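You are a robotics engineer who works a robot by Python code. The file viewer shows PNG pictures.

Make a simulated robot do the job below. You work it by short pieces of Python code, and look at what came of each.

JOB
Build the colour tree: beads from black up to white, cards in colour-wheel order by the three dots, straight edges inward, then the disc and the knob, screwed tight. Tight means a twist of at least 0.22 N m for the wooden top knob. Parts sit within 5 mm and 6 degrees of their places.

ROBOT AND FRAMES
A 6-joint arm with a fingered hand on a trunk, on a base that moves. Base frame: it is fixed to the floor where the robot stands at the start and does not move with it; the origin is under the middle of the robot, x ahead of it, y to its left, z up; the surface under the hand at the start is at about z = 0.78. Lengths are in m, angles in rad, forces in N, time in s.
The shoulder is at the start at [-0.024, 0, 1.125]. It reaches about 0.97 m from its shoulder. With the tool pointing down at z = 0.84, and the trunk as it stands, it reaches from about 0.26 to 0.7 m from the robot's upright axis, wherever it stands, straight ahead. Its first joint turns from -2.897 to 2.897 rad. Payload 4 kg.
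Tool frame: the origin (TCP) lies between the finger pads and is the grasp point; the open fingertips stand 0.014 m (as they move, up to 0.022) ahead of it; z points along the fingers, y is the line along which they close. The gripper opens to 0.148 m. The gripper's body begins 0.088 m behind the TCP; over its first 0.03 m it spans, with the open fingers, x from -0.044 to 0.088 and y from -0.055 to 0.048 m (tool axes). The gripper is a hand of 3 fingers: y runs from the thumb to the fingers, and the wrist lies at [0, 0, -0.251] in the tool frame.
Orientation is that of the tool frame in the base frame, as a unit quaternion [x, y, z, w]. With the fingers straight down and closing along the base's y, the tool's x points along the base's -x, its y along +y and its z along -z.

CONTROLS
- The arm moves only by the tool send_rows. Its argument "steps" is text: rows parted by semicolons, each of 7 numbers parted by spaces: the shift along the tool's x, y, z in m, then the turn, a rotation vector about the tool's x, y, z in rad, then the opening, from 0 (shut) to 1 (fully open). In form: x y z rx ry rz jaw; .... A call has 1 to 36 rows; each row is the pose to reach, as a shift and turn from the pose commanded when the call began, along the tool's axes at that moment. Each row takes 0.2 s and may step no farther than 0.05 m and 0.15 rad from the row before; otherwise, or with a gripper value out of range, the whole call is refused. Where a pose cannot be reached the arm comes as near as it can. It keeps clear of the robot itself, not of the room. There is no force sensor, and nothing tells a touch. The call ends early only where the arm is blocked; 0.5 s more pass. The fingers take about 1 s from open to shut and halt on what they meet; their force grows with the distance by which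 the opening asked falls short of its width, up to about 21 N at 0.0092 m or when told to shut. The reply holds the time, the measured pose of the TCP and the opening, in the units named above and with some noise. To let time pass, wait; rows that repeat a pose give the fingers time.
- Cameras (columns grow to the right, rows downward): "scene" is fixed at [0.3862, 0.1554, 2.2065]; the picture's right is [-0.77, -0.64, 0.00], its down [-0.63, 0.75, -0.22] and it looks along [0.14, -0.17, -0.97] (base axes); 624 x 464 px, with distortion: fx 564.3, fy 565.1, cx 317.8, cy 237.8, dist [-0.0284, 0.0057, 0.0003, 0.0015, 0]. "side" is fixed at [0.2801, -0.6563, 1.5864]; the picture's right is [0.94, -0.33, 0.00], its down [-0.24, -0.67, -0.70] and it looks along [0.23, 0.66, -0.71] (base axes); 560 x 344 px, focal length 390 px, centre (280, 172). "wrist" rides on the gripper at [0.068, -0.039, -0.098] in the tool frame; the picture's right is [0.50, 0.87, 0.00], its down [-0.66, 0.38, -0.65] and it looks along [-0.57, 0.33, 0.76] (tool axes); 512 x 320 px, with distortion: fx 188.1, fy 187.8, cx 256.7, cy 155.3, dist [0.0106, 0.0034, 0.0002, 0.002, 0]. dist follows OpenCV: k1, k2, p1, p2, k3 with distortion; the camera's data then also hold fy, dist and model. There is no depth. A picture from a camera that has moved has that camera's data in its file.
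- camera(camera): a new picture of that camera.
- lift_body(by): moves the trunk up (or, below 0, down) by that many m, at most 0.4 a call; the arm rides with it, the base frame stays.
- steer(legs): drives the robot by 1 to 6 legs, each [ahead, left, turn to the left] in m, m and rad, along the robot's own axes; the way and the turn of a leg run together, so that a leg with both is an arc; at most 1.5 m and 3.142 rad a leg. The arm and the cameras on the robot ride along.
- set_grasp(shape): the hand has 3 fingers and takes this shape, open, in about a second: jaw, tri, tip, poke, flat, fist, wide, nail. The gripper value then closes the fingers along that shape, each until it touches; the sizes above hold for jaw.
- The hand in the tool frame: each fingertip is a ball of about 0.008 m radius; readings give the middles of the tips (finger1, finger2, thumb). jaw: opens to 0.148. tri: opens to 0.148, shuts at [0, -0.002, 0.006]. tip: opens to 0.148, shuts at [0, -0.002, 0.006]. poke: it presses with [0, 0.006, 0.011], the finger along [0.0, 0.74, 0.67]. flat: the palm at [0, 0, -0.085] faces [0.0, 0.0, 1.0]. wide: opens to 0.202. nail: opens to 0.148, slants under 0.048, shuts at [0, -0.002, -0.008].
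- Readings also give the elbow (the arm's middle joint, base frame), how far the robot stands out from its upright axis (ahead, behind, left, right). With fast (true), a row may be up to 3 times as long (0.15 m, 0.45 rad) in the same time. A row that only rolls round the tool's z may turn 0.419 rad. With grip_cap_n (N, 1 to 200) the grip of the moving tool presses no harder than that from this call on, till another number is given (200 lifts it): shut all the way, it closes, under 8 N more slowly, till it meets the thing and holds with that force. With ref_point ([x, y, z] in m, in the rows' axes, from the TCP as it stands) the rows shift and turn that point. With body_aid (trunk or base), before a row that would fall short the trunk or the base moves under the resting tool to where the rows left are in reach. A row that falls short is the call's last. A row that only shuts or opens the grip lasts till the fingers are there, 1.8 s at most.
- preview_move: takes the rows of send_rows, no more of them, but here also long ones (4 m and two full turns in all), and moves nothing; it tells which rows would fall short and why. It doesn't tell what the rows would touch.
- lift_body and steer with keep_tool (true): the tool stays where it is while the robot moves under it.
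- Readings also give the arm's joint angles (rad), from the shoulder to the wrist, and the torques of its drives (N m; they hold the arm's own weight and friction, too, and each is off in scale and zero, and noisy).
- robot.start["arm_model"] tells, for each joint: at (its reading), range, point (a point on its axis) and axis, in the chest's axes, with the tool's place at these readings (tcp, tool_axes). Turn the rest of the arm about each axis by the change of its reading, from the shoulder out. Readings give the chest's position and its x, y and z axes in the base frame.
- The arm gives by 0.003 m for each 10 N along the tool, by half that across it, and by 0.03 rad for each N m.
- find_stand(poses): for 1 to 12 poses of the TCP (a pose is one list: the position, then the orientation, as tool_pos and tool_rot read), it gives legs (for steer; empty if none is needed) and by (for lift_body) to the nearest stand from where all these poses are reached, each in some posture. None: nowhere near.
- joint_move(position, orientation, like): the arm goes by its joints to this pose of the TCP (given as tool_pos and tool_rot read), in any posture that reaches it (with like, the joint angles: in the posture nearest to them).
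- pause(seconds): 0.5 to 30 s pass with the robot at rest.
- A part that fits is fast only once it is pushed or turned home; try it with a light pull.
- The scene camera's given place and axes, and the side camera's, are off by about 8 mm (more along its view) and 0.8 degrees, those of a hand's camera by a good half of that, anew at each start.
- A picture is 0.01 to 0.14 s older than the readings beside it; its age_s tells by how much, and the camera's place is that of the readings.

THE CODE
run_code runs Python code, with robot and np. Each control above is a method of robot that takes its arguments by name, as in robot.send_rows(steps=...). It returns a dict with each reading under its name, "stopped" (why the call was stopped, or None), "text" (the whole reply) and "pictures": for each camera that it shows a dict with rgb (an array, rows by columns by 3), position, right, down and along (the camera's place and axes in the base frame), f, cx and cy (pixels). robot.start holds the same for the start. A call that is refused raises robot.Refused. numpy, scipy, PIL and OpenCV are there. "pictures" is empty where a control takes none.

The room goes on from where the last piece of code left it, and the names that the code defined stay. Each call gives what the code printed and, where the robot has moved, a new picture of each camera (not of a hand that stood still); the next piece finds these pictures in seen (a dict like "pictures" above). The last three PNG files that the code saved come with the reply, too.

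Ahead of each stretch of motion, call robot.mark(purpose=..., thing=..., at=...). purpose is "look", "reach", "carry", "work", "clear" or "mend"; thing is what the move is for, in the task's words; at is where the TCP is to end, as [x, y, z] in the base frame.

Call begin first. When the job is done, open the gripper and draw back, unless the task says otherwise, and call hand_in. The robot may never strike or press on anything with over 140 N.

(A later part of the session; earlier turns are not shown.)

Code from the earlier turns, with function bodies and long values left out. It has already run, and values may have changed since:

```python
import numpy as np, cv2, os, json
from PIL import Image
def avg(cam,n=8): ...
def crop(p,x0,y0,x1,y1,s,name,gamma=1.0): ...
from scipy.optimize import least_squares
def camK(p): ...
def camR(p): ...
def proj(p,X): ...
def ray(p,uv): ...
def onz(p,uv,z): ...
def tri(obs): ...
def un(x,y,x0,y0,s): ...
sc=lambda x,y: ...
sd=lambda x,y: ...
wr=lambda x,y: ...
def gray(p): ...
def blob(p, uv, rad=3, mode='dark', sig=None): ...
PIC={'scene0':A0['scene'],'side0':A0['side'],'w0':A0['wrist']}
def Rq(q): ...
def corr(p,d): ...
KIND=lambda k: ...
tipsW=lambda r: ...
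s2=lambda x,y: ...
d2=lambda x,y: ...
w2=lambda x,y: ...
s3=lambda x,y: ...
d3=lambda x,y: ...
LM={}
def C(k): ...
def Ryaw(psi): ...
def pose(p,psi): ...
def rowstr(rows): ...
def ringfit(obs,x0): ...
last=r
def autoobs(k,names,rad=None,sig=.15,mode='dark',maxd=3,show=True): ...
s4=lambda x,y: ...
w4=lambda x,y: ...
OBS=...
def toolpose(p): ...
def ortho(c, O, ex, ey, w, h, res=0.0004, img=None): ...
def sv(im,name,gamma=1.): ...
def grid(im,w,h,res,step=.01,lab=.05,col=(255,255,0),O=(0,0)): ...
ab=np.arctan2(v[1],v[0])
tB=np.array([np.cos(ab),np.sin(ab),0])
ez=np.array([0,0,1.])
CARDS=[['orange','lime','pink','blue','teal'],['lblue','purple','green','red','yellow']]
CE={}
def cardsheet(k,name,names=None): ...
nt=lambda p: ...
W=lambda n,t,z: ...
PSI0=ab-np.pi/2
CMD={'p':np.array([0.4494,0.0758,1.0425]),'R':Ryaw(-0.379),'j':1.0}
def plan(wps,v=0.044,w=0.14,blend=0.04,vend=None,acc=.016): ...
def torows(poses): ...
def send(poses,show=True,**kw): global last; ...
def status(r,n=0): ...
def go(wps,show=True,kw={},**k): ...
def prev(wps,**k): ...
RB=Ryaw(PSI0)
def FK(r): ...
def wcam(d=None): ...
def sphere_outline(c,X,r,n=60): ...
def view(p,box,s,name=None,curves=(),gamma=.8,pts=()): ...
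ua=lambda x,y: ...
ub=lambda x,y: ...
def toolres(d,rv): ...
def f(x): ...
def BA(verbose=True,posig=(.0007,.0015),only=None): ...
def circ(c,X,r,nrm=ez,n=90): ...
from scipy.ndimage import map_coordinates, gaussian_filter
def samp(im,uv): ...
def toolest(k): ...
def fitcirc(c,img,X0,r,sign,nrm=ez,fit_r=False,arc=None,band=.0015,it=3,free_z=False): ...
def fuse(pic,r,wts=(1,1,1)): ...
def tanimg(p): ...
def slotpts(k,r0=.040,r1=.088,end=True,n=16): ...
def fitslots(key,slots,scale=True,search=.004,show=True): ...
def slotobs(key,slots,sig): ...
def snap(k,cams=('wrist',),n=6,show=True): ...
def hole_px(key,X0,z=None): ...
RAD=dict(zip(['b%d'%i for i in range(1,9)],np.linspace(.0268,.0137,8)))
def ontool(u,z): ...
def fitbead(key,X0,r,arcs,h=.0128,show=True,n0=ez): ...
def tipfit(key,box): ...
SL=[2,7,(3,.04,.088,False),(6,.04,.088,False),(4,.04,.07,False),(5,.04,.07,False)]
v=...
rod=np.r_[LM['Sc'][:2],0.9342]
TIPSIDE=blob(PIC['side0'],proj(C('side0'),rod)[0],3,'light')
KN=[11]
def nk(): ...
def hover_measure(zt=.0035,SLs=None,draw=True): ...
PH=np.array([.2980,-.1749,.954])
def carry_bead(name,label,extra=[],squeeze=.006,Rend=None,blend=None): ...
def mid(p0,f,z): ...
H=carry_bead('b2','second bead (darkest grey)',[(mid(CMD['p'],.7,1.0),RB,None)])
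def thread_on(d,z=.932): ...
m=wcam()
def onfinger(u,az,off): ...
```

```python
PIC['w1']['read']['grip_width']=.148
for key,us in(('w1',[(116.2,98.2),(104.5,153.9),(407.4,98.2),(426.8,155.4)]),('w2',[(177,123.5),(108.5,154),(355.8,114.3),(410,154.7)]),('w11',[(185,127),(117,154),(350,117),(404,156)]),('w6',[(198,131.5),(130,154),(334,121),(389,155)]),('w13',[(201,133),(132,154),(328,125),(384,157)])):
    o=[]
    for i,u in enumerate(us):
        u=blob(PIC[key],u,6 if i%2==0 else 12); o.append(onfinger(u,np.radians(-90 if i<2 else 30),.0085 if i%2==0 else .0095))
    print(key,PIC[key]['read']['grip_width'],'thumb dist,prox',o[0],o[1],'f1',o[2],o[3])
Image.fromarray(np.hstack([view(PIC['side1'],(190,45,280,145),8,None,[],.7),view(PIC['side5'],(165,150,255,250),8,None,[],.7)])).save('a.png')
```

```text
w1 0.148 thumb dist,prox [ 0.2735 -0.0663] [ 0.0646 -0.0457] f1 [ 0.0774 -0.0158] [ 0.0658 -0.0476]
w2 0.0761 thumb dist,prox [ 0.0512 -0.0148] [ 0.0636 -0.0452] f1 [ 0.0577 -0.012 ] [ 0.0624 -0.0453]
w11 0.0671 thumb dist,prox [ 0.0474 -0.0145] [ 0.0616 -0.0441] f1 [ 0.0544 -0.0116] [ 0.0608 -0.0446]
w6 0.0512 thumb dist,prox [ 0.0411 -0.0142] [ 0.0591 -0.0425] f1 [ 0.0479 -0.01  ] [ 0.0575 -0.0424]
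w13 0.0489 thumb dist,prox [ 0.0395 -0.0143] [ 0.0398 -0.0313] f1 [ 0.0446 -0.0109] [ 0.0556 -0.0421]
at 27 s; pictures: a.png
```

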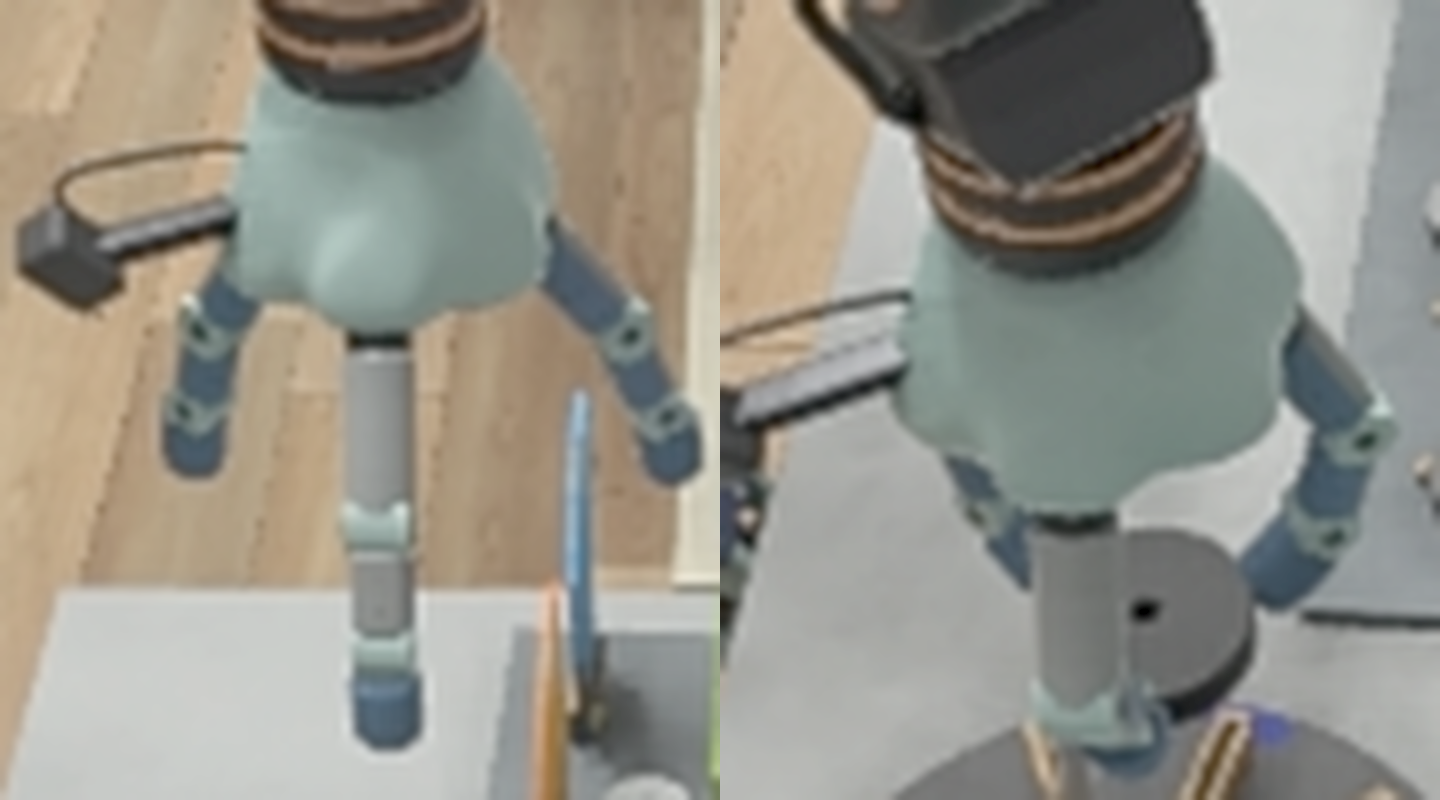

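```python
from matplotlib.path import Path as MP
v=(LM['c3']-LM['c1'])+(LM['c4']-LM['c2']); print('board az',np.degrees(np.arctan2(v[1],v[0])),np.degrees(ab))
for k in('tLb','tYel','tOr','tLime','c1','c2','c3','c4','p2','p4','disc'): print(k,nt(LM[k]))
ZB=.7865
NOSE={'orange':(.085,.861,.886),'lime':(.074,.871,.896),'pink':(.09,.841,.869),'blue':(.077,.816,.841),'teal':(.063,.836,.861),'lblue':(.066,.861,.886),'purple':(.073,.826,.851),'green':(.069,.841,.869),'red':(.087,.831,.859),'yellow':(.081,.886,.906)}
def outline(c): 
    w,z0,z1=NOSE[c]; return np.array([(0,ZB),(.051,ZB),(.051,.803),(w,z0),(w,z1),(.029,.9165),(0,.9165)])
def setCE():
    a=np.array([nt(LM[k]) for k in('tOr','tLime','tLb','tYel')])
    A=np.array([[1,0,0],[1,1,0],[1,0,1],[1,4,1]]); cn=np.linalg.lstsq(A,a[:,0],rcond=None)[0]; ct=np.linalg.lstsq(A,a[:,1],rcond=None)[0]; print(cn,ct)
    for i,row in enumerate(CARDS):
        for j,c in enumerate(row): CE[c]=W(cn@[1,j,i],ct@[1,j,i],0)
setCE()
def sd_poly(P,poly):
    d=np.full(len(P),1e9)
    for a,b in zip(poly,np.roll(poly,-1,0)):
        t=np.clip((P-a)@(b-a)/((b-a)@(b-a)+1e-12),0,1); d=np.minimum(d,np.linalg.norm(P-a-t[:,None]*(b-a),axis=1))
    return np.where(MP(poly).contains_points(P),-d,d)
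def ext(d1,d2): return np.hypot(np.maximum(d1,0),np.maximum(d2,0))+np.minimum(np.maximum(d1,d2),0)
def sd_card(X,E,out,poly,half=.002):
    nn=np.cross(out,ez); return ext(sd_poly(np.c_[(X-E)@out,X[:,2]],poly),np.abs((X-E)@nn)-half)
def sd_cyl(X,c,r,z0,z1): return ext(np.linalg.norm(X[:,:2]-c[:2],axis=1)-r,np.abs(X[:,2]-(z0+z1)/2)-(z1-z0)/2)
OBST={}
for c in CE:
    OBST[c]=(lambda X,c=c:sd_card(X,CE[c],-tB,outline(c)))
    OBST['rack_'+c]=(lambda X,c=c:sd_card(X,CE[c],-tB,np.array([(-.004,ZB),(.056,ZB),(.056,.804),(-.004,.804)]),.006))
for b in('b3','b4','b5','b6','b7','b8'): OBST[b]=(lambda X,b=b:sd_cyl(X,LM[b],RAD[b],ZB,.80))
PEG=[W(n_,t_,0) for n_ in(.403,.4675,.5315,.5955) for t_ in(.1607,.2303)]
for i,p in enumerate(PEG): OBST['peg%d'%i]=(lambda X,p=p:sd_cyl(X,p,.0033,ZB,.7935))
TAN=tri([(C('scene0'),sc(317,294)),(C('side0'),sd(1032,459))])[0]; KNOB=tri([(C('scene0'),sc(104,503)),(C('side0'),sd(903,196)),(C('w2'),ub(1062,402))]); print('tan',nt(TAN),'knob',nt(KNOB[0]),KNOB); KNOB=KNOB[0]
OBST['tan']=lambda X:sd_cyl(X,TAN,.0125,ZB,.799); OBST['knob']=lambda X:sd_cyl(X,KNOB,.019,ZB,KNOB[2]); OBST['disc']=lambda X:sd_cyl(X,LM['disc'],.041,ZB,.799)
def finger(rho,thumb,zt=.006):
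    rp=np.interp(rho,[.008,.033,.0345,.0415,.0466,.082,.11],[.045,.056,.058,.061,.063,.066,.078])
    rd=rho+np.interp(rho,[.008,.035,.05,.082,.11],[.011,.007,.005,-.003,-.008] if thumb else [.016,.013,.011,-.003,-.008])
    K=np.array([(rho,zt,.0094),(rd,zt-.019,.0102),(rp,-.044,.0112),(.036,-.088,.0105)])
    return np.vstack([np.linspace(K[i],K[i+1],6) for i in range(3)])
def hand(rho,box=True):
    P=[];lab=[]
    for az,nm in((-90,'T'),(30,'F1'),(150,'F2')):
        f=finger(rho,nm=='T'); a=np.radians(az); P.append(np.c_[f[:,0]*np.cos(a),f[:,0]*np.sin(a),f[:,1],f[:,2]]); lab+=[nm]*len(f)
    g=np.linspace(-1,1,13); ring=np.array([(x*.044,y*.048) for x in g for y in g]) if box else np.array([(r*np.cos(a),r*np.sin(a)) for r in(.02,.035,.048) for a in np.linspace(0,2*np.pi,36)])
    for z in(-.087,-.1,-.115,-.136): P.append(np.c_[ring,np.full(len(ring),z),np.zeros(len(ring))]); lab+=['palm']*len(ring)
    for az in(-90,30,150): a=np.radians(az); P.append([[.038*np.cos(a),.038*np.sin(a),-.102,.016]]); lab.append('lobe')
    P.append([[.074,-.043,-.107,.019],[.055,-.032,-.112,.008]]); lab+=['cam']*2
    return np.vstack(P),lab
def clear(p,R,rho,skip=(),box=True,top=1,H=None):
    H,lab=H or hand(rho,box); X=p+H[:,:3]@R.T; out=[]
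    for k,f in OBST.items():
        if k in skip: continue
        d=f(X)-H[:,3]; i=d.argmin(); out.append((round(d[i]*1e3,1),k,lab[i]))
    return sorted(out)[:top]
for b,sk in(('b3',['b3']),('b4',['b3','b4']),('b8',['b3','b4','b5','b6','b7','b8'])):
    res=[]
    for dl in range(-70,71,5):
        R=Ryaw(PSI0+np.radians(dl)); p=np.r_[LM[b][:2],.803]
        res.append((min(clear(p,R,RAD[b]+.009+o,sk)[0] for o in(0,.006)),dl))
    print(b,sorted(res)[::-1][:5])
```

```text
Traceback (most recent call last):
  File "code39", line 2, in <module>
    from matplotlib.path import Path as MP
ModuleNotFoundError: No module named 'matplotlib'
at 27 s; pictures: none, as the robot has not moved
```

```python
v=(LM['c3']-LM['c1'])+(LM['c4']-LM['c2']); print('board az',np.degrees(np.arctan2(v[1],v[0])),np.degrees(ab))
for k in('tLb','tYel','tOr','tLime','c1','c2','c3','c4','p2','p4','disc'): print(k,nt(LM[k]))
ZB=.7865
NOSE={'orange':(.085,.861,.886),'lime':(.074,.871,.896),'pink':(.09,.841,.869),'blue':(.077,.816,.841),'teal':(.063,.836,.861),'lblue':(.066,.861,.886),'purple':(.073,.826,.851),'green':(.069,.841,.869),'red':(.087,.831,.859),'yellow':(.081,.886,.906)}
def outline(c): 
    w,z0,z1=NOSE[c]; return np.array([(0,ZB),(.051,ZB),(.051,.803),(w,z0),(w,z1),(.029,.9165),(0,.9165)])
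def setCE():
    a=np.array([nt(LM[k]) for k in('tOr','tLime','tLb','tYel')])
    A=np.array([[1,0,0],[1,1,0],[1,0,1],[1,4,1]]); cn=np.linalg.lstsq(A,a[:,0],rcond=None)[0]; ct=np.linalg.lstsq(A,a[:,1],rcond=None)[0]; print(cn,ct)
    for i,row in enumerate(CARDS):
        for j,c in enumerate(row): CE[c]=W(cn@[1,j,i],ct@[1,j,i],0)
setCE()
def sd_poly(P,poly):
    d=np.full(len(P),1e9); ins=np.zeros(len(P),bool)
    for a,b in zip(poly,np.roll(poly,-1,0)):
        t=np.clip((P-a)@(b-a)/((b-a)@(b-a)+1e-12),0,1); d=np.minimum(d,np.linalg.norm(P-a-t[:,None]*(b-a),axis=1))
        if a[1]!=b[1]: ins^=((a[1]>P[:,1])!=(b[1]>P[:,1]))&(P[:,0]<a[0]+(P[:,1]-a[1])/(b[1]-a[1])*(b[0]-a[0]))
    return np.where(ins,-d,d)
def ext(d1,d2): return np.hypot(np.maximum(d1,0),np.maximum(d2,0))+np.minimum(np.maximum(d1,d2),0)
def sd_card(X,E,out,poly,half=.002):
    nn=np.cross(out,ez); return ext(sd_poly(np.c_[(X-E)@out,X[:,2]],poly),np.abs((X-E)@nn)-half)
def sd_cyl(X,c,r,z0,z1): return ext(np.linalg.norm(X[:,:2]-c[:2],axis=1)-r,np.abs(X[:,2]-(z0+z1)/2)-(z1-z0)/2)
OBST={}
for c in CE:
    OBST[c]=(lambda X,c=c:sd_card(X,CE[c],-tB,outline(c)))
    OBST['rack_'+c]=(lambda X,c=c:sd_card(X,CE[c],-tB,np.array([(-.004,ZB),(.056,ZB),(.056,.804),(-.004,.804)]),.006))
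for b in('b3','b4','b5','b6','b7','b8'): OBST[b]=(lambda X,b=b:sd_cyl(X,LM[b],RAD[b],ZB,.80))
PEG=[W(n_,t_,0) for n_ in(.403,.4675,.5315,.5955) for t_ in(.1607,.2303)]
for i,p in enumerate(PEG): OBST['peg%d'%i]=(lambda X,p=p:sd_cyl(X,p,.0033,ZB,.7935))
TAN=tri([(C('scene0'),sc(317,294)),(C('side0'),sd(1032,459))])[0]; KNOB=tri([(C('scene0'),sc(104,503)),(C('side0'),sd(903,196)),(C('w2'),ub(1062,402))]); print('tan',nt(TAN),'knob',nt(KNOB[0]),KNOB); KNOB=KNOB[0]
OBST['tan']=lambda X:sd_cyl(X,TAN,.0125,ZB,.799); OBST['knob']=lambda X:sd_cyl(X,KNOB,.019,ZB,KNOB[2]); OBST['disc']=lambda X:sd_cyl(X,LM['disc'],.041,ZB,.799)
def finger(rho,thumb,zt=.006):
    rp=np.interp(rho,[.008,.033,.0345,.0415,.0466,.082,.11],[.045,.056,.058,.061,.063,.066,.078])
    rd=rho+np.interp(rho,[.008,.035,.05,.082,.11],[.011,.007,.005,-.003,-.008] if thumb else [.016,.013,.011,-.003,-.008])
    K=np.array([(rho,zt,.0094),(rd,zt-.019,.0102),(rp,-.044,.0112),(.036,-.088,.0105)])
    return np.vstack([np.linspace(K[i],K[i+1],6) for i in range(3)])
def hand(rho,box=True):
    P=[];lab=[]
    for az,nm in((-90,'T'),(30,'F1'),(150,'F2')):
        f=finger(rho,nm=='T'); a=np.radians(az); P.append(np.c_[f[:,0]*np.cos(a),f[:,0]*np.sin(a),f[:,1],f[:,2]]); lab+=[nm]*len(f)
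    g=np.linspace(-1,1,13); ring=np.array([(x*.044,y*.048) for x in g for y in g]) if box else np.array([(r*np.cos(a),r*np.sin(a)) for r in(.02,.035,.048) for a in np.linspace(0,2*np.pi,36)])
    for z in(-.087,-.1,-.115,-.136): P.append(np.c_[ring,np.full(len(ring),z),np.zeros(len(ring))]); lab+=['palm']*len(ring)
    for az in(-90,30,150): a=np.radians(az); P.append([[.038*np.cos(a),.038*np.sin(a),-.102,.016]]); lab.append('lobe')
    P.append([[.074,-.043,-.107,.019],[.055,-.032,-.112,.008]]); lab+=['cam']*2
    return np.vstack(P),lab
def clear(p,R,rho,skip=(),box=True,top=1,H=None):
    H,lab=H or hand(rho,box); X=p+H[:,:3]@R.T; out=[]
    for k,f in OBST.items():
        if k in skip: continue
        d=f(X)-H[:,3]; i=d.argmin(); out.append((round(float(d[i]*1e3),1),k,lab[i]))
    return sorted(out)[:top]
for b,sk in(('b3',['b3']),('b4',['b3','b4']),('b8',['b3','b4','b5','b6','b7','b8'])):
    res=[]
    for dl in range(-70,71,5):
        R=Ryaw(PSI0+np.radians(dl)); p=np.r_[LM[b][:2],.803]
        res.append((min(clear(p,R,RAD[b]+.009+o,sk)[0] for o in(0,.006)),dl))
    print(b,sorted(res)[::-1][:5])
```

```text
board az 66.87334134729646 66.43625926209597
tLb [0.4007 0.5033 0.916 ]
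tYel [0.6493 0.5044 0.9156]
tOr [0.4023 0.3881 0.9157]
tLime [0.4636 0.3885 0.9157]
c1 [0.6991 0.1071 0.7847]
c2 [0.3701 0.1044 0.7842]
c3 [0.6965 0.5281 0.7846]
c4 [0.3663 0.5233 0.7844]
p2 [0.5948 0.2308 0.7926]
p4 [0.4674 0.2304 0.7928]
disc [0.5246 0.1986 0.797 ]
[ 0.4019  0.0621 -0.001 ] [0.3882 0.0003 0.1151]
tan [0.66   0.2313 0.7964] knob [0.6222 0.3211 0.8196] (array([0.6987, 0.0456, 0.8196]), [array([-0.1,  0. ]), array([-0. , -0.3]), array([-0.9, -0.7])])
b3 [((-0.1, 'b4', 'F2'), 40), ((-0.2, 'peg0', 'F1'), 35), ((-1.2, 'peg2', 'F2'), -35), ((-1.8, 'b4', 'F1'), -40), ((-2.3, 'peg2', 'F2'), -5)]
b4 [((5.5, 'b5', 'F2'), 40), ((3.6, 'peg1', 'F1'), 35), ((2.2, 'b5', 'F2'), 45), ((1.4, 'peg1', 'F1'), 30), ((-0.8, 'peg1', 'F1'), 25)]
b8 [((12.1, 'tan', 'F1'), 15), ((10.4, 'tan', 'F2'), 20), ((10.1, 'tan', 'F1'), 10), ((8.3, 'tan', 'F2'), 25), ((7.9, 'tan', 'F1'), 5)]
at 27 s; pictures: none, as the robot has not moved
```

```python
def lower_release(label,z,jopen):
    tg=CMD['p'].copy(); tg[2]=z
    robot.mark(purpose='carry',thing=label,at=list(tg))
    go([(tg,None,None,.022)])
    robot.mark(purpose='clear',thing=label,at=list(tg+[0,0,.045]))
    send([(tg,CMD['R'],jopen)],show=False)
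lower_release('second bead (darkest grey)',.857,.45)
b=LM['b3']-np.array([-.001,-.0006,0]); R2=Ryaw(PSI0+np.radians(38)); p0=CMD['p'].copy(); jo=(2*RAD['b3']+.011)/.148
robot.mark(purpose='reach',thing='third bead',at=[b[0],b[1],.8025])
wps=[(p0+[.004,0,.05],RB,.47),(p0+[.075,.012,.055],RB,.45),([b[0],b[1],.885],R2,jo),([b[0],b[1],.826],R2,jo,.025)]
prev(wps,blend=[.025,.03,.04])
r=go(wps,blend=[.025,.03,.04])
def bead_look(name):
    k=nk(); snap(k,('wrist',)); key='w%d'%k; p,R=toolest(key); u,rr=hole_px(key,LM[name]); X=onz(C(key),u,LM[name][2])[0]; print('bead - hand (world mm)',((X-p)*1e3).round(2),'r',rr,' bead-LM',((X-LM[name])*1e3).round(2)); return key,X,p
key,X,p=bead_look('b3')
```

```text
t=28.1 rows=4 cmd [ 0.2962 -0.1746  0.857 ] read-cmd [ 0.1 -0.7  0.7] rot [-0. -2. -2.]
   grip 0.0491 tips [[0.0238, 0.0149, 0.0044], [-0.0255, 0.0151, 0.0047], [0.0, -0.0302, 0.0052]] tq [1.51, -15.77, 0.6, -4.37, 0.1, -0.29, -0.02] q [0.766, 0.552, 0.0, 2.033, 0.206, 0.468, -2.482] trunk [-0.275, 0.042]
every row is in reach
t=32.2 rows=12 cmd [ 0.4556 -0.0304  0.826 ] read-cmd [-0.6  0.5  0.9] rot [-4.  1. -3.]
   grip 0.0573 tips [[0.0321, 0.0178, 0.0068], [-0.0325, 0.018, 0.0064], [-0.0002, -0.0355, 0.0058]] tq [1.2, -16.44, 0.67, -3.58, 0.08, -0.21, -0.01] q [0.265, 0.572, 0.0, 2.075, 0.087, 0.367, -2.545] trunk [-0.275, 0.042]
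fused-cmd [-0.7  0.3  0.5] [-3.5  1.8 -2.9]
bead - hand (world mm) [ -0.76  -0.66 -26.83] r 0.003904882682850588  bead-LM [-0.42  0.24  0.  ]
at 32 s; pictures: scene, wrist, side
```

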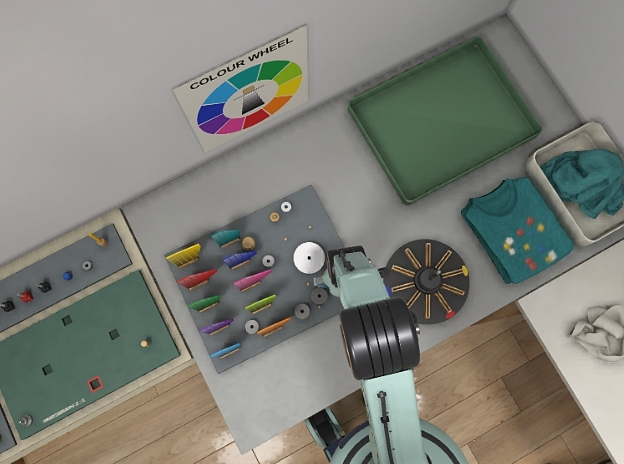

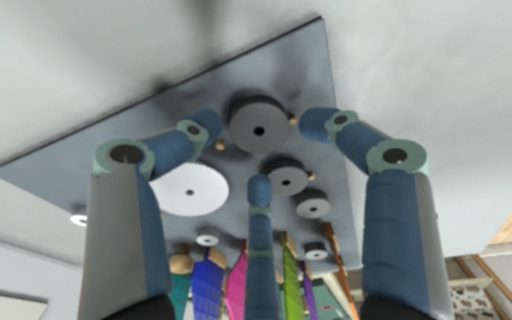

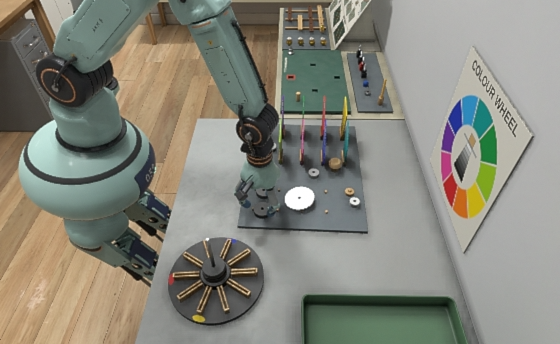

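```python
def holeobs(key,names,sig=.25):
    for n in names:
        c=C(key); d=np.linalg.norm(LM[n]-c['position'])
        if d<.2: u,_=hole_px(key,LM[n])
        else: u=blob(PIC[key],proj(c,LM[n])[0],3.2)
        e=u-proj(c,LM[n])[0]; print(key,n,e.round(2))
        if np.abs(e).max()<3: OBS[:]=[o for o in OBS if not(o[0]==key and o[1]==n)]; OBS.append((key,n,u,sig))
holeobs(key,['b3','b4','b5','b6','b7','disc']); holeobs('w11',['b2','b8'])
KB3=key
tg=CMD['p']+np.r_[(X-p)[:2],0]; tg[2]=.8025
go([(tg,None,None,.012)])
H=carry_bead('b3','third bead',[(np.r_[CMD['p'][:2]+[-.03,-.03],.985],None,None)],blend=[.04,.05,.03])
Hw,Hs=hover_measure(H[2])
```

```text
w15 b3 [ 0.62 -0.14]
w15 b4 [ 0.74 -0.09]
w15 b5 [ 0.57 -0.07]
w15 b6 [0.53 0.27]
w15 b7 [-0.23  0.11]
w15 disc [ 0.25 -0.07]
w11 b2 [-0.59 -0.4 ]
w11 b8 [-0.55 -0.34]
t=33.1 rows=3 cmd [ 0.4548 -0.0311  0.8025] read-cmd [-2.1  0.8  1.7] rot [ 0.  0. -3.]
   grip 0.0576 tips [[0.0321, 0.0178, 0.0068], [-0.0325, 0.018, 0.0064], [-0.0002, -0.0355, 0.0058]] tq [0.72, -16.19, 0.7, -2.71, 0.07, -0.18, 0.01] q [0.267, 0.632, 0.0, 2.063, 0.103, 0.323, -2.562] trunk [-0.275, 0.042]
t=34.6 rows=1 cmd [ 0.4548 -0.0311  0.8025] read-cmd [-0.7  0.2  1.4] rot [-2.  2. -3.]
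   grip 0.0445 tips [[0.0256, 0.0134, 0.0048], [-0.0247, 0.0125, 0.0049], [0.0, -0.028, 0.0058]] tq [0.74, -17.38, 0.7, -3.31, 0.08, -0.25, -0.01] q [0.267, 0.632, 0.0, 2.065, 0.101, 0.319, -2.559] trunk [-0.275, 0.042]
gripped: hole px [259.63 153.47] in tool [-1.07  1.05  3.07]
t=37.8 rows=14 cmd [ 0.298  -0.1749  0.954 ] read-cmd [-1.7 -0.1 -0.4] rot [ 2.  2. -4.]
   grip 0.0445 tips [[0.0243, 0.014, 0.0049], [-0.0245, 0.0127, 0.0056], [0.0, -0.028, 0.0058]] tq [1.71, -15.16, 0.64, -5.35, 0.0, -0.21, 0.02] q [0.785, 0.353, 0.0, 2.004, 0.143, 0.7, -2.428] trunk [-0.275, 0.042]
fused-cmd [-1.7 -0.7 -1. ] [ 2.3  2.6 -2.3]
w17 d(mm) [-0.42  0.36] dphi(deg) 0.11 scale -0.0029 score 49.7
hole px [259.29 153.67] r 4.05 hand [-0.01 -0.37 18.76] | hole-rod wrist [ 1.59 -0.04 15.68]  side [ 0.53 -0.2  16.94] side px res [ 0.06 -0.24]
at 38 s; pictures: scene, wrist, side, a.png
```

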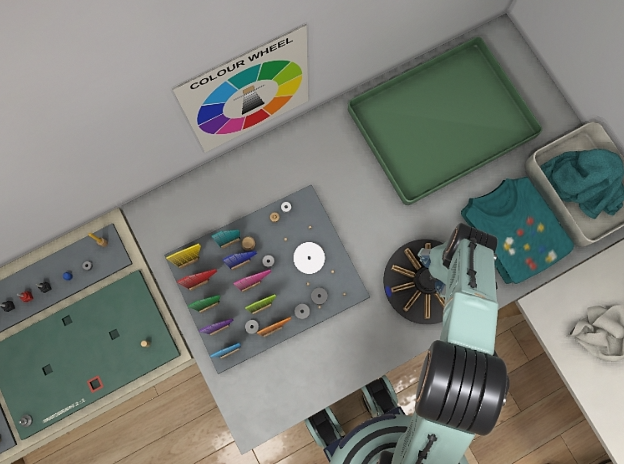

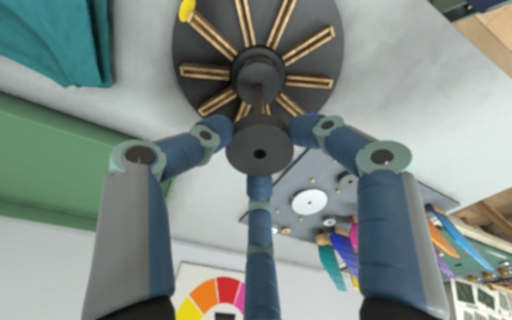

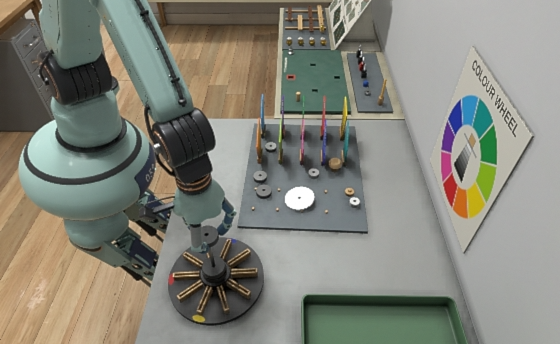

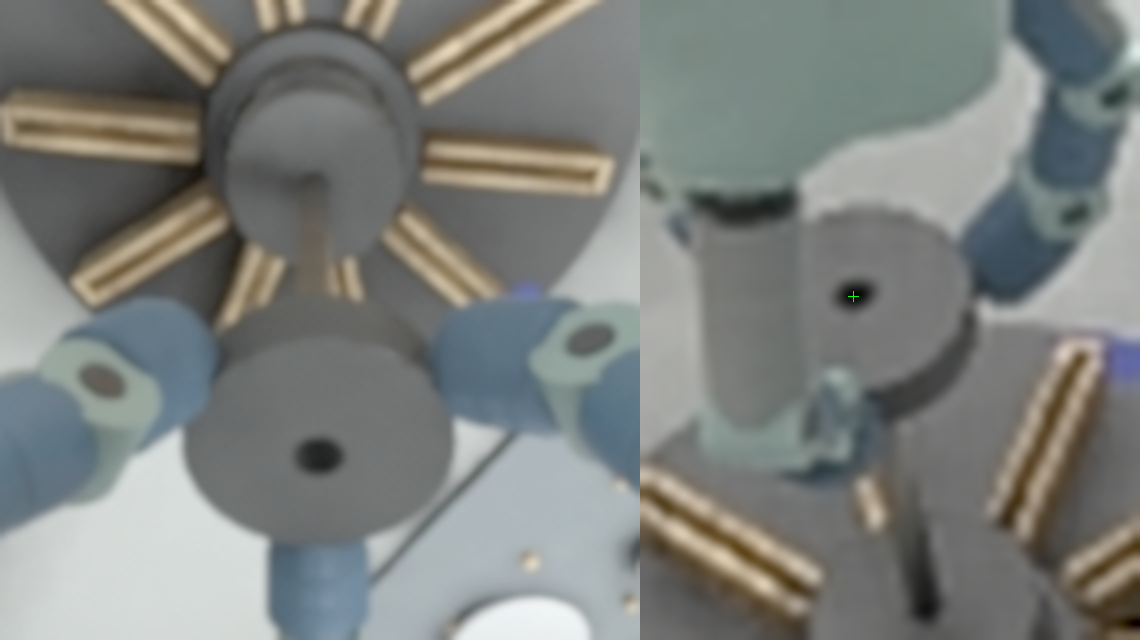

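```python
dz=thread_on([-.0013,.0001]); print(dz)
```

```text
t=38.9 rows=3 cmd [ 0.2967 -0.1748  0.932 ] read-cmd [-0.6  0.3  0.4] rot [ 0.  0. -4.]
   grip 0.0443 tips [[0.0243, 0.014, 0.0049], [-0.0245, 0.0127, 0.0056], [0.0, -0.028, 0.0058]] tq [1.71, -14.39, 0.67, -5.2, 0.04, -0.21, 0.02] q [0.782, 0.393, 0.0, 2.018, 0.154, 0.644, -2.438] trunk [-0.275, 0.042]
fused-cmd [-1.1 -0.5 -0.5] [ 0.4  1.8 -2.3]
w18 d(mm) [0.01 0.6 ] dphi(deg) 0.09 scale -0.0037 score 51.0
   hand rel tree [-1.11 -0.31] z 0.9315039850870732
-0.0004960149129268343
at 39 s; pictures: scene, wrist, side, a.png
```

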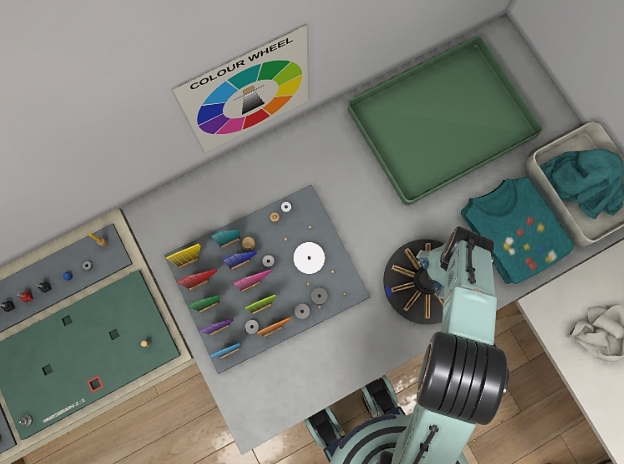

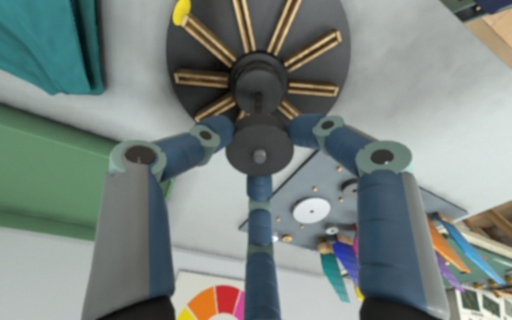

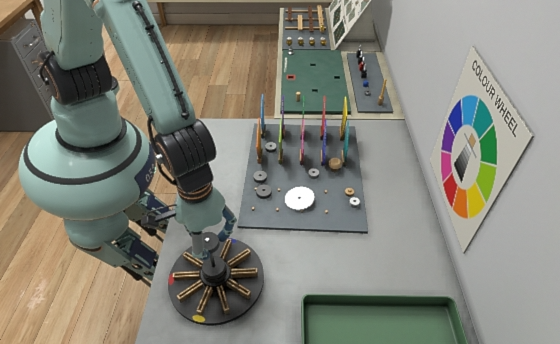

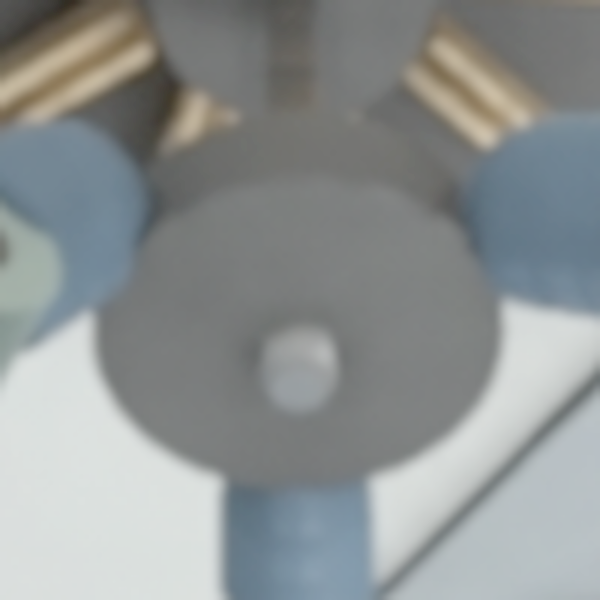

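```python
lower_release('third bead',.857,.42)
del OBST['b3']
def reach_bead(name,label,dl,margin,z=.8025,off=[-.0012,.0002,0],zup=.05,pre=None):
    b=LM[name]-np.array(off); R2=Ryaw(PSI0+np.radians(dl)); p0=CMD['p'].copy(); jo=(2*RAD[name]+margin)/.148
    robot.mark(purpose='reach',thing=label,at=[b[0],b[1],z])
    wps=[(p0+[.004,0,zup],RB,CMD['j']+.02),(p0+[.075,.012,zup+.005],RB,None),([b[0],b[1],.885],R2,jo),([b[0],b[1],z+.02],R2,jo),([b[0],b[1],z],R2,jo,.012)]
    ps=plan(wps,blend=[.025,.03,.04,0]); print('clearance',min(clear(p,R,j*.074+.009,[name])[0] for p,R,j in ps))
    send(ps)
reach_bead('b4','fourth bead',40,.013)
key,X,p=bead_look('b4')
```

```text
t=40.2 rows=4 cmd [ 0.2967 -0.1748  0.857 ] read-cmd [-0.1 -0.4 -0.4] rot [ 0.  0. -4.]
   grip 0.0447 tips [[0.0257, 0.0141, 0.0042], [-0.0245, 0.0127, 0.0056], [0.0, -0.028, 0.0058]] tq [1.89, -16.44, 0.65, -4.13, 0.09, -0.2, -0.01] q [0.766, 0.555, 0.0, 2.026, 0.199, 0.475, -2.475] trunk [-0.275, 0.042]
clearance (6.2, 'b5', 'F2')
t=44.5 rows=13 cmd [0.4799 0.0291 0.8025] read-cmd [-1.3 -1.1  2. ] rot [-1.  4. -2.]
   grip 0.0547 tips [[0.0308, 0.0174, 0.0059], [-0.0302, 0.0175, 0.0058], [-0.0001, -0.0358, 0.0058]] tq [0.9, -16.38, 0.63, -3.14, 0.02, -0.22, 0.0] q [0.119, 0.614, 0.0, 2.101, 0.044, 0.297, -2.396] trunk [-0.275, 0.042]
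fused-cmd [-1.4 -1.2  1.1] [-1.4  3.1 -1.6]
bead - hand (world mm) [-1.06  1.56 -3.82] r 0.003912265152257699  bead-LM [-1.3   0.19  0.  ]
at 44 s; pictures: scene, wrist, side
```

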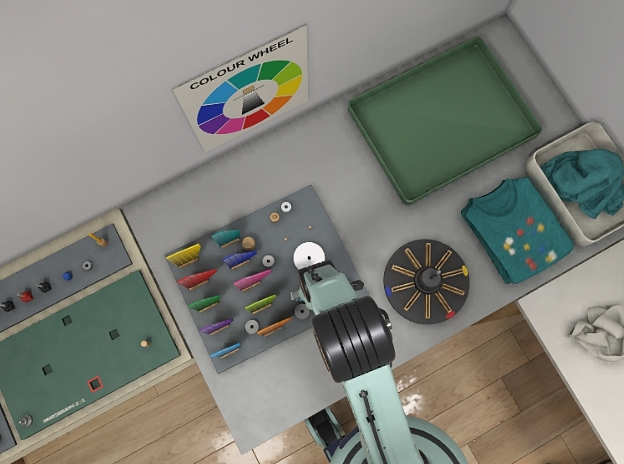

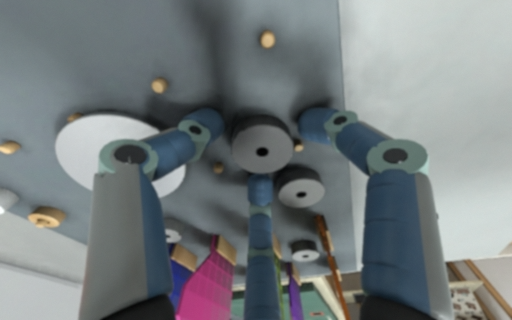

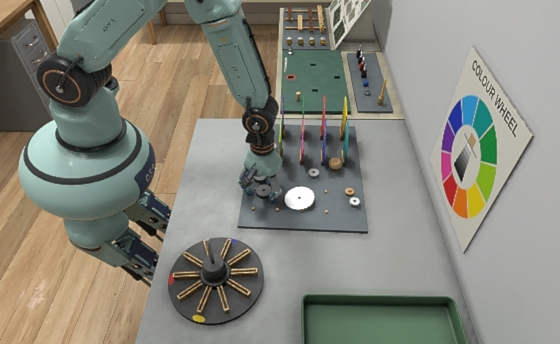

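```python
holeobs(key,['b4','b5','b6']); KB4=key
H=carry_bead('b4','fourth bead',[(np.r_[CMD['p'][:2]+[-.04,-.06],.985],None,None)],blend=[.04,.05,.03])
Hw,Hs=hover_measure(H[2])
```

```text
w19 b4 [ 1.61 -0.86]
w19 b5 [ 1.51 -0.44]
w19 b6 [0.88 0.31]
t=45.2 rows=1 cmd [0.4799 0.0291 0.8025] read-cmd [-1.3 -1.2  1.9] rot [-3.  4. -2.]
   grip 0.0402 tips [[0.0234, 0.0143, 0.0061], [-0.0239, 0.0145, 0.0063], [-0.0002, -0.027, 0.006]] tq [0.48, -16.45, 0.68, -3.38, -0.02, -0.12, 0.04] q [0.119, 0.614, 0.0, 2.101, 0.044, 0.297, -2.396] trunk [-0.275, 0.042]
gripped: hole px [261.18 153.65] in tool [-1.2   2.36  3.76]
t=48.6 rows=15 cmd [ 0.298  -0.1749  0.954 ] read-cmd [ 0.2 -0.7  0.5] rot [0. 2. 4.]
   grip 0.0394 tips [[0.0225, 0.0117, 0.0044], [-0.0229, 0.0124, 0.0048], [0.0002, -0.0269, 0.0051]] tq [1.47, -14.66, 0.65, -5.35, 0.02, -0.2, 0.02] q [0.78, 0.351, 0.0, 2.005, 0.143, 0.696, -2.429] trunk [-0.275, 0.042]
fused-cmd [ 0.2 -0.9 -0.8] [-0.5  2.   3.6]
w21 d(mm) [ 0.3  -0.95] dphi(deg) 0.16 scale -0.0012 score 47.5
hole px [259.46 154.26] r 4.10 hand [ 1.24  0.78 19.02] | hole-rod wrist [ 3.94  1.38 15.25]  side [ 3.23  1.27 16.08] side px res [ 0.11 -0.48]
at 49 s; pictures: scene, wrist, side, a.png
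```

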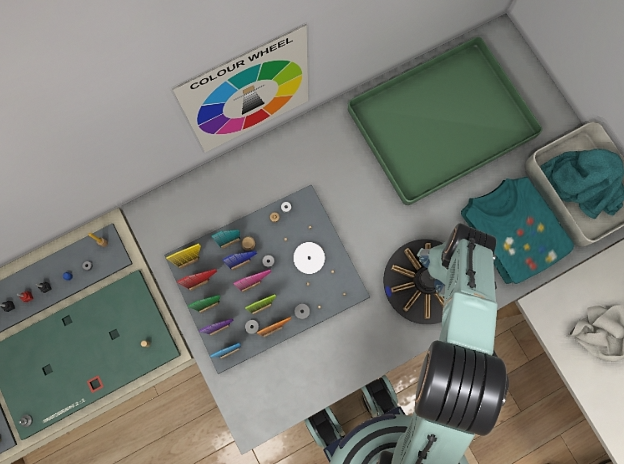

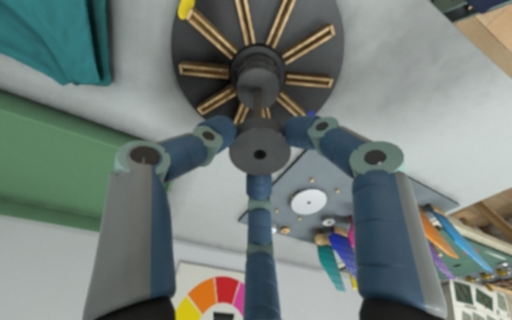

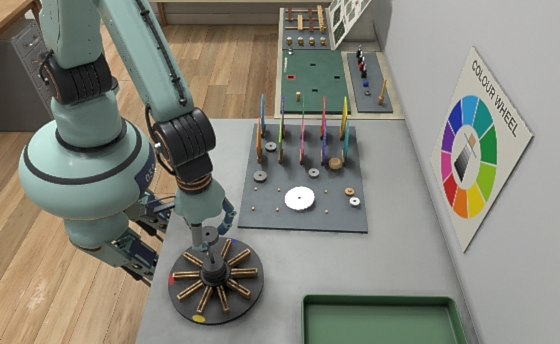

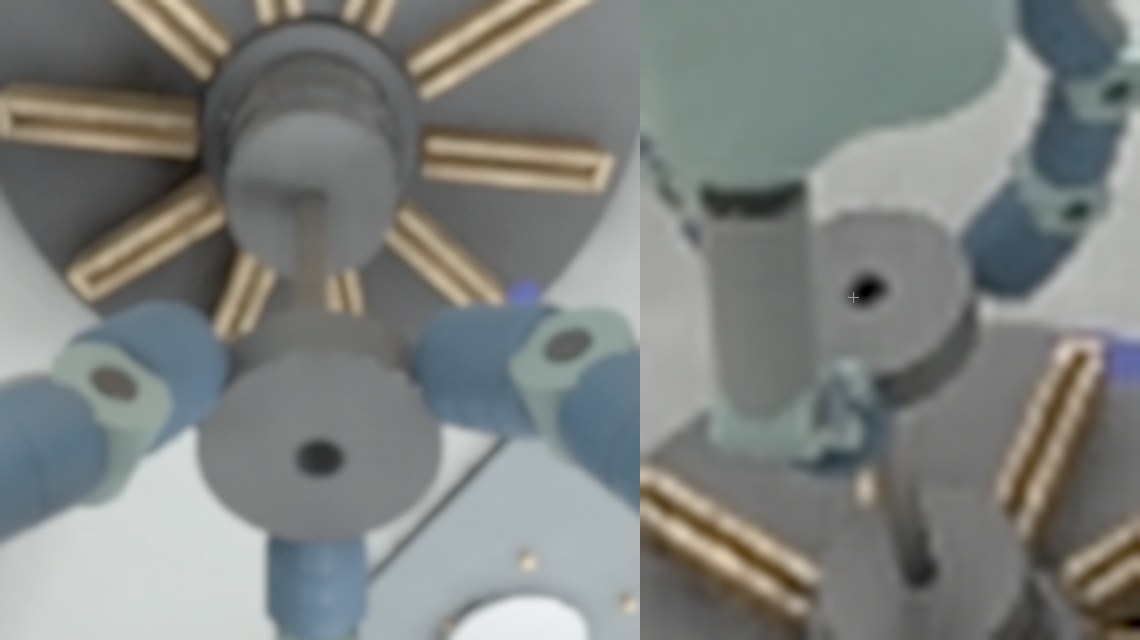

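```python
p=CMD['p']+[-.0034,-.0009,0]
go([(p+[0,0,-.002],None,None,.008),(np.r_[p[:2],.9405],None,None,.008)],blend=.002)
Hw,Hs=hover_measure(H[2])
```

```text
t=49.3 rows=2 cmd [ 0.2946 -0.1758  0.9405] read-cmd [-0.8 -1.  -0.3] rot [-2.  2.  4.]
   grip 0.0398 tips [[0.0225, 0.0117, 0.0044], [-0.0239, 0.0133, 0.0045], [0.0002, -0.0269, 0.0051]] tq [1.95, -15.05, 0.61, -5.18, -0.01, -0.2, 0.02] q [0.787, 0.377, 0.0, 2.014, 0.152, 0.661, -2.443] trunk [-0.275, 0.042]
fused-cmd [-0.7 -1.2 -0.9] [-1.   1.5  2.1]
w22 d(mm) [-0.09 -0.45] dphi(deg) 0.08 scale -0.0009 score 49.7
hole px [260.99 147.34] r 3.26 hand [-2.69 -0.89  5.44] | hole-rod wrist [-6.1  -0.06  1.68]  side [-8.57 -0.45  4.8 ] side px res [ 0.39 -0.44]
at 49 s; pictures: scene, wrist, side, a.png
```

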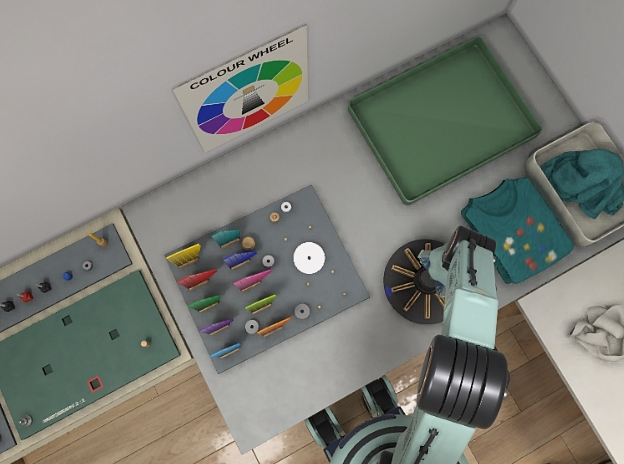

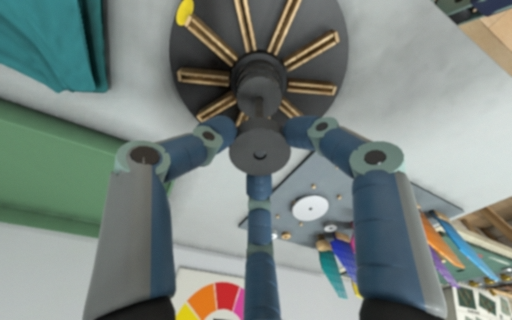

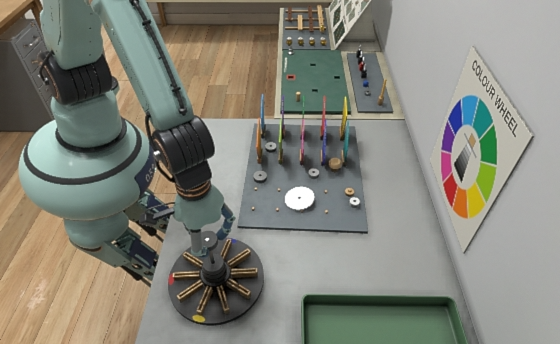

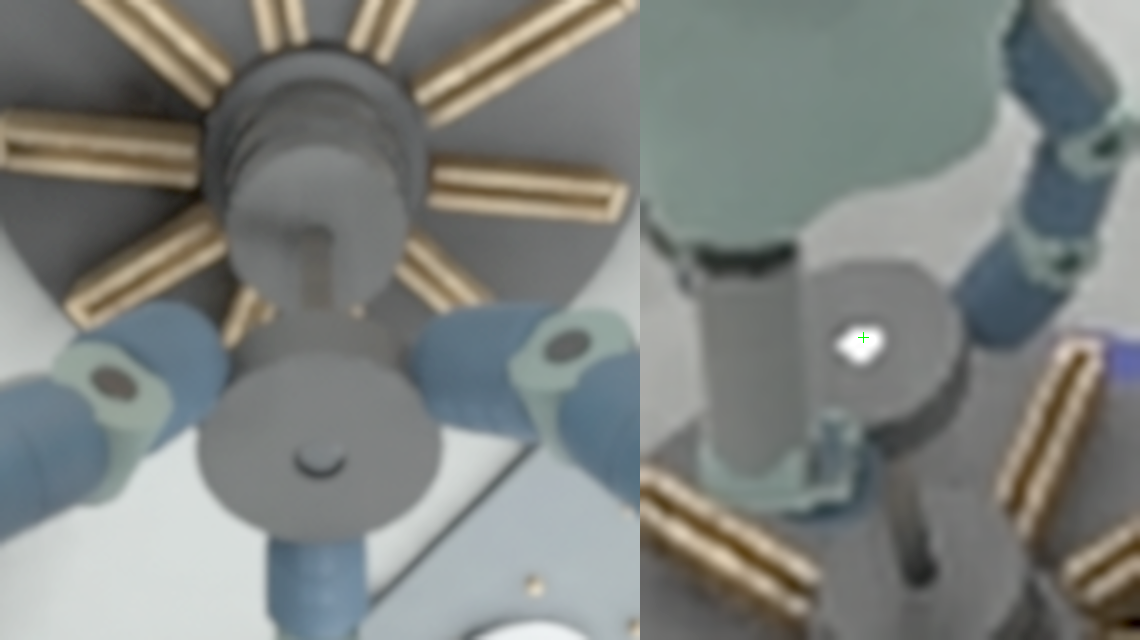

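```python
key='w%d'%KN[0]
def tipfit(key,u0,dark,rr=.0034,rd=.0043,h0=.0006):
    c=C(key); g=gray(PIC[key]); x0,y0=int(u0[0])-11,int(u0[1])-11; x1,y1=x0+23,y0+23; ss=4
    xs=(np.arange((x1-x0+8)*ss)+.5)/ss-.5+x0-4; ys=(np.arange((y1-y0+8)*ss)+.5)/ss-.5+y0-4
    U,V=np.meshgrid(xs,ys); v=ray(c,np.c_[U.ravel(),V.ravel()]); o=c['position']; obs=g[y0:y1,x0:x1].ravel()
    def hit(z): return o[:2]+v[:,:2]*((z-o[2])/v[:,2])[:,None]
    soft=lambda d:1/(1+np.exp(np.clip(d/.00007,-30,30)))
    X0=onz(c,u0,rod[2])[0][:2]
    def model(q):
        R_=X0+q[:2]*1e-3; D=X0+q[2:4]*1e-3; h=abs(q[4])*1e-3; sg=q[5]
        A=hit(rod[2]); B=hit(rod[2]-h); top=soft(np.linalg.norm(A-R_,axis=1)-rr)
        AB=B-A; t=np.clip(((R_-A)*AB).sum(1)/((AB*AB).sum(1)+1e-12),0,1); body=soft(np.linalg.norm(A+t[:,None]*AB-R_,axis=1)-rr)
        dec=soft(np.linalg.norm(B-D,axis=1)-rd)*(1-body)
        return np.array([gaussian_filter(mk.reshape(U.shape),sg*ss).reshape(len(ys)//ss,ss,len(xs)//ss,ss).mean((1,3))[4:-4,4:-4].ravel() for mk in(top,body-top,dec)]).T
    def f(q):
        bg=q[8]; return np.r_[bg+model(q[:6])@np.array([q[6]-bg,q[7]-bg,dark-bg])-obs,(q[7]-.7*q[6])/5]
    bg=np.median(obs); r=least_squares(f,[-.5,0,0,0,h0*1e3,1.,100,70,bg],x_scale=[.2]*5+[.1,3,3,1],diff_step=1e-3)
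    q=r.x; print(key,'bead-rod',(q[2:4]-q[:2]).round(2),'h',round(abs(q[4]),2),q[5:].round(1),'rms',np.std(r.fun).round(2),'rod-LM',((X0+q[:2]*1e-3-rod[:2])*1e3).round(2),'hole px',proj(c,np.r_[X0+q[2:4]*1e-3,rod[2]-abs(q[4])*1e-3])[0].round(2))
    return q
dk=gray(PIC['w21'])[152:157,257:262].mean(); print(dk)
q=tipfit(key,(259.46,154.26),dk)
Image.fromarray(np.hstack([view(PIC[k],(246,142,273,167),20,None,[],.7) for k in('w21',key)])).save('a.png')
```

```text
17.395555
w22 bead-rod [2.49 0.11] h 1.24 [ 1.  84.7 81.3 82.1] rms 1.66 rod-LM [ 0.54 -0.45] hole px [259.43 154.9 ]
at 49 s; pictures: a.png
```

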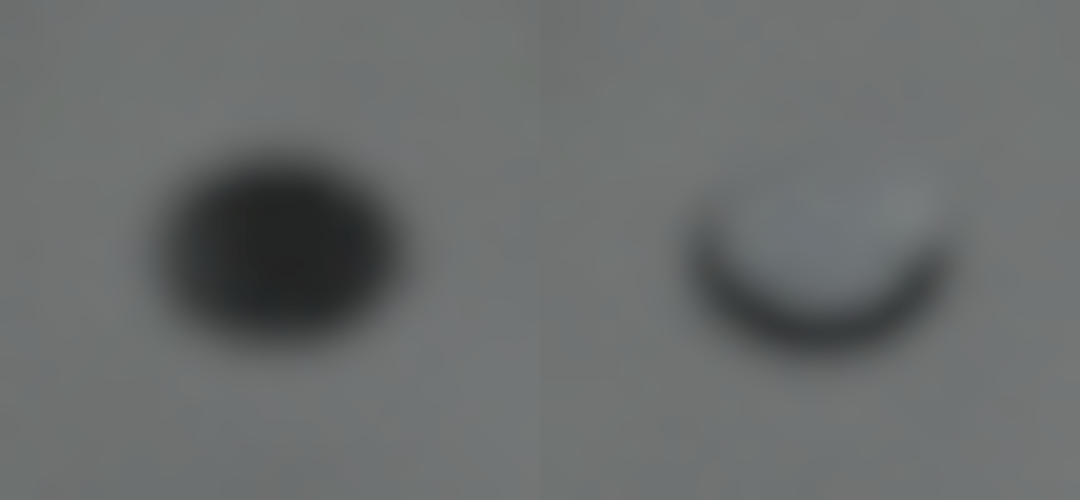

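```python
def rimsize(key,zt,r):
    m=wcam(); g=gray(PIC[key]); u=UH[key]; H=ontool(u,zt)
    # horizontal width of the top rim, in the tool frame
    th=np.radians(np.r_[np.linspace(-120-28,-120+2,8),np.linspace(60-2,60+28,8)])
    X,rr,e=fitcirc(m,g,H+[0,0,.0004],r,0,fit_r=True,arc=np.radians(np.r_[np.linspace(45,125,14),np.linspace(175,255,14)]),band=.0012)
    return ((X-H)*1e3).round(2),round(rr*1e3,2),round(e*1e3,2)
UH={'w20':(261.18,153.65),'w21':(259.46,154.26),'w12':(257.65,152.91),'w13':(257.34,152.24),'w16':(259.63,153.47),'w17':(259.29,153.67),'w6':(258.67,151.39)}
for k,b in(('w6','b1'),('w12','b2'),('w13','b2'),('w16','b3'),('w17','b3'),('w20','b4'),('w21','b4')): print(k,b,RAD[b],rimsize(k,.0037,RAD[b]))
for k,b,z in(('side8','b1',.9325),('side22','b4',.934)):
    c=C(k); g=gray(PIC[k]); u=blob(PIC[k],proj(c,rod)[0],3,'light'); T_=onz(c,u,rod[2])[0]
    X,rr,e=fitcirc(c,g,np.r_[rod[:2],z],RAD[b],0,arc=np.radians(np.r_[np.arange(-60,10,4),np.arange(55,105,4)]),band=.003); print(k,(X-T_)*1e3,e)
```

```text
w6 b1 0.0268 (array([0.25, 0.14, 0.4 ]), np.float64(27.1), np.float64(0.28))
w12 b2 0.02492857142857143 (array([ 0.31, -0.17,  0.4 ]), np.float64(25.14), np.float64(0.45))
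w13 b2 0.02492857142857143 (array([ 0.3 , -0.15,  0.4 ]), np.float64(24.66), np.float64(0.14))
w16 b3 0.02305714285714286 (array([-0.12,  0.09,  0.4 ]), np.float64(23.33), np.float64(0.32))
w17 b3 0.02305714285714286 (array([ 0.3 , -0.27,  0.4 ]), np.float64(23.03), np.float64(0.08))
w20 b4 0.021185714285714287 (array([-0.85,  0.68,  0.4 ]), np.float64(20.62), np.float64(0.14))
w21 b4 0.021185714285714287 (array([ 0.03, -0.04,  0.4 ]), np.float64(20.97), np.float64(0.18))
side8 [ 1.045  -0.1274 -1.7   ] 0.0006995724151056945
side22 [-1.1346  0.4242 -0.2   ] 0.00032408186111686227
at 49 s; pictures: none, as the robot has not moved
```

```python
p=CMD['p']+[-.001,0,0]
send([(p+[0,0,-.001],RB,CMD['j']),(p+[0,0,-.0045],RB,CMD['j']),(p+[0,0,-.0085],RB,CMD['j'])])
k=nk(); snap(k,('wrist',)); key='w%d'%k
view(PIC[key],(210,95,310,195),6,'a.png',[],.5)
```

```text
t=50.4 rows=3 cmd [ 0.2936 -0.1758  0.932 ] read-cmd [0.5 0.4 2.4] rot [-2. -2.  0.]
   grip 0.0398 tips [[0.0221, 0.0113, 0.0045], [-0.0244, 0.0133, 0.006], [0.0002, -0.0262, 0.0047]] tq [2.72, -11.43, 0.66, -3.95, -0.21, -0.1, -0.01] q [0.789, 0.386, 0.0, 2.021, 0.155, 0.644, -2.45] trunk [-0.275, 0.042]
fused-cmd [ 0.  -0.3  2.1] [-3.  -0.4  2.7]
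at 50 s; pictures: scene, wrist, side, a.png
```

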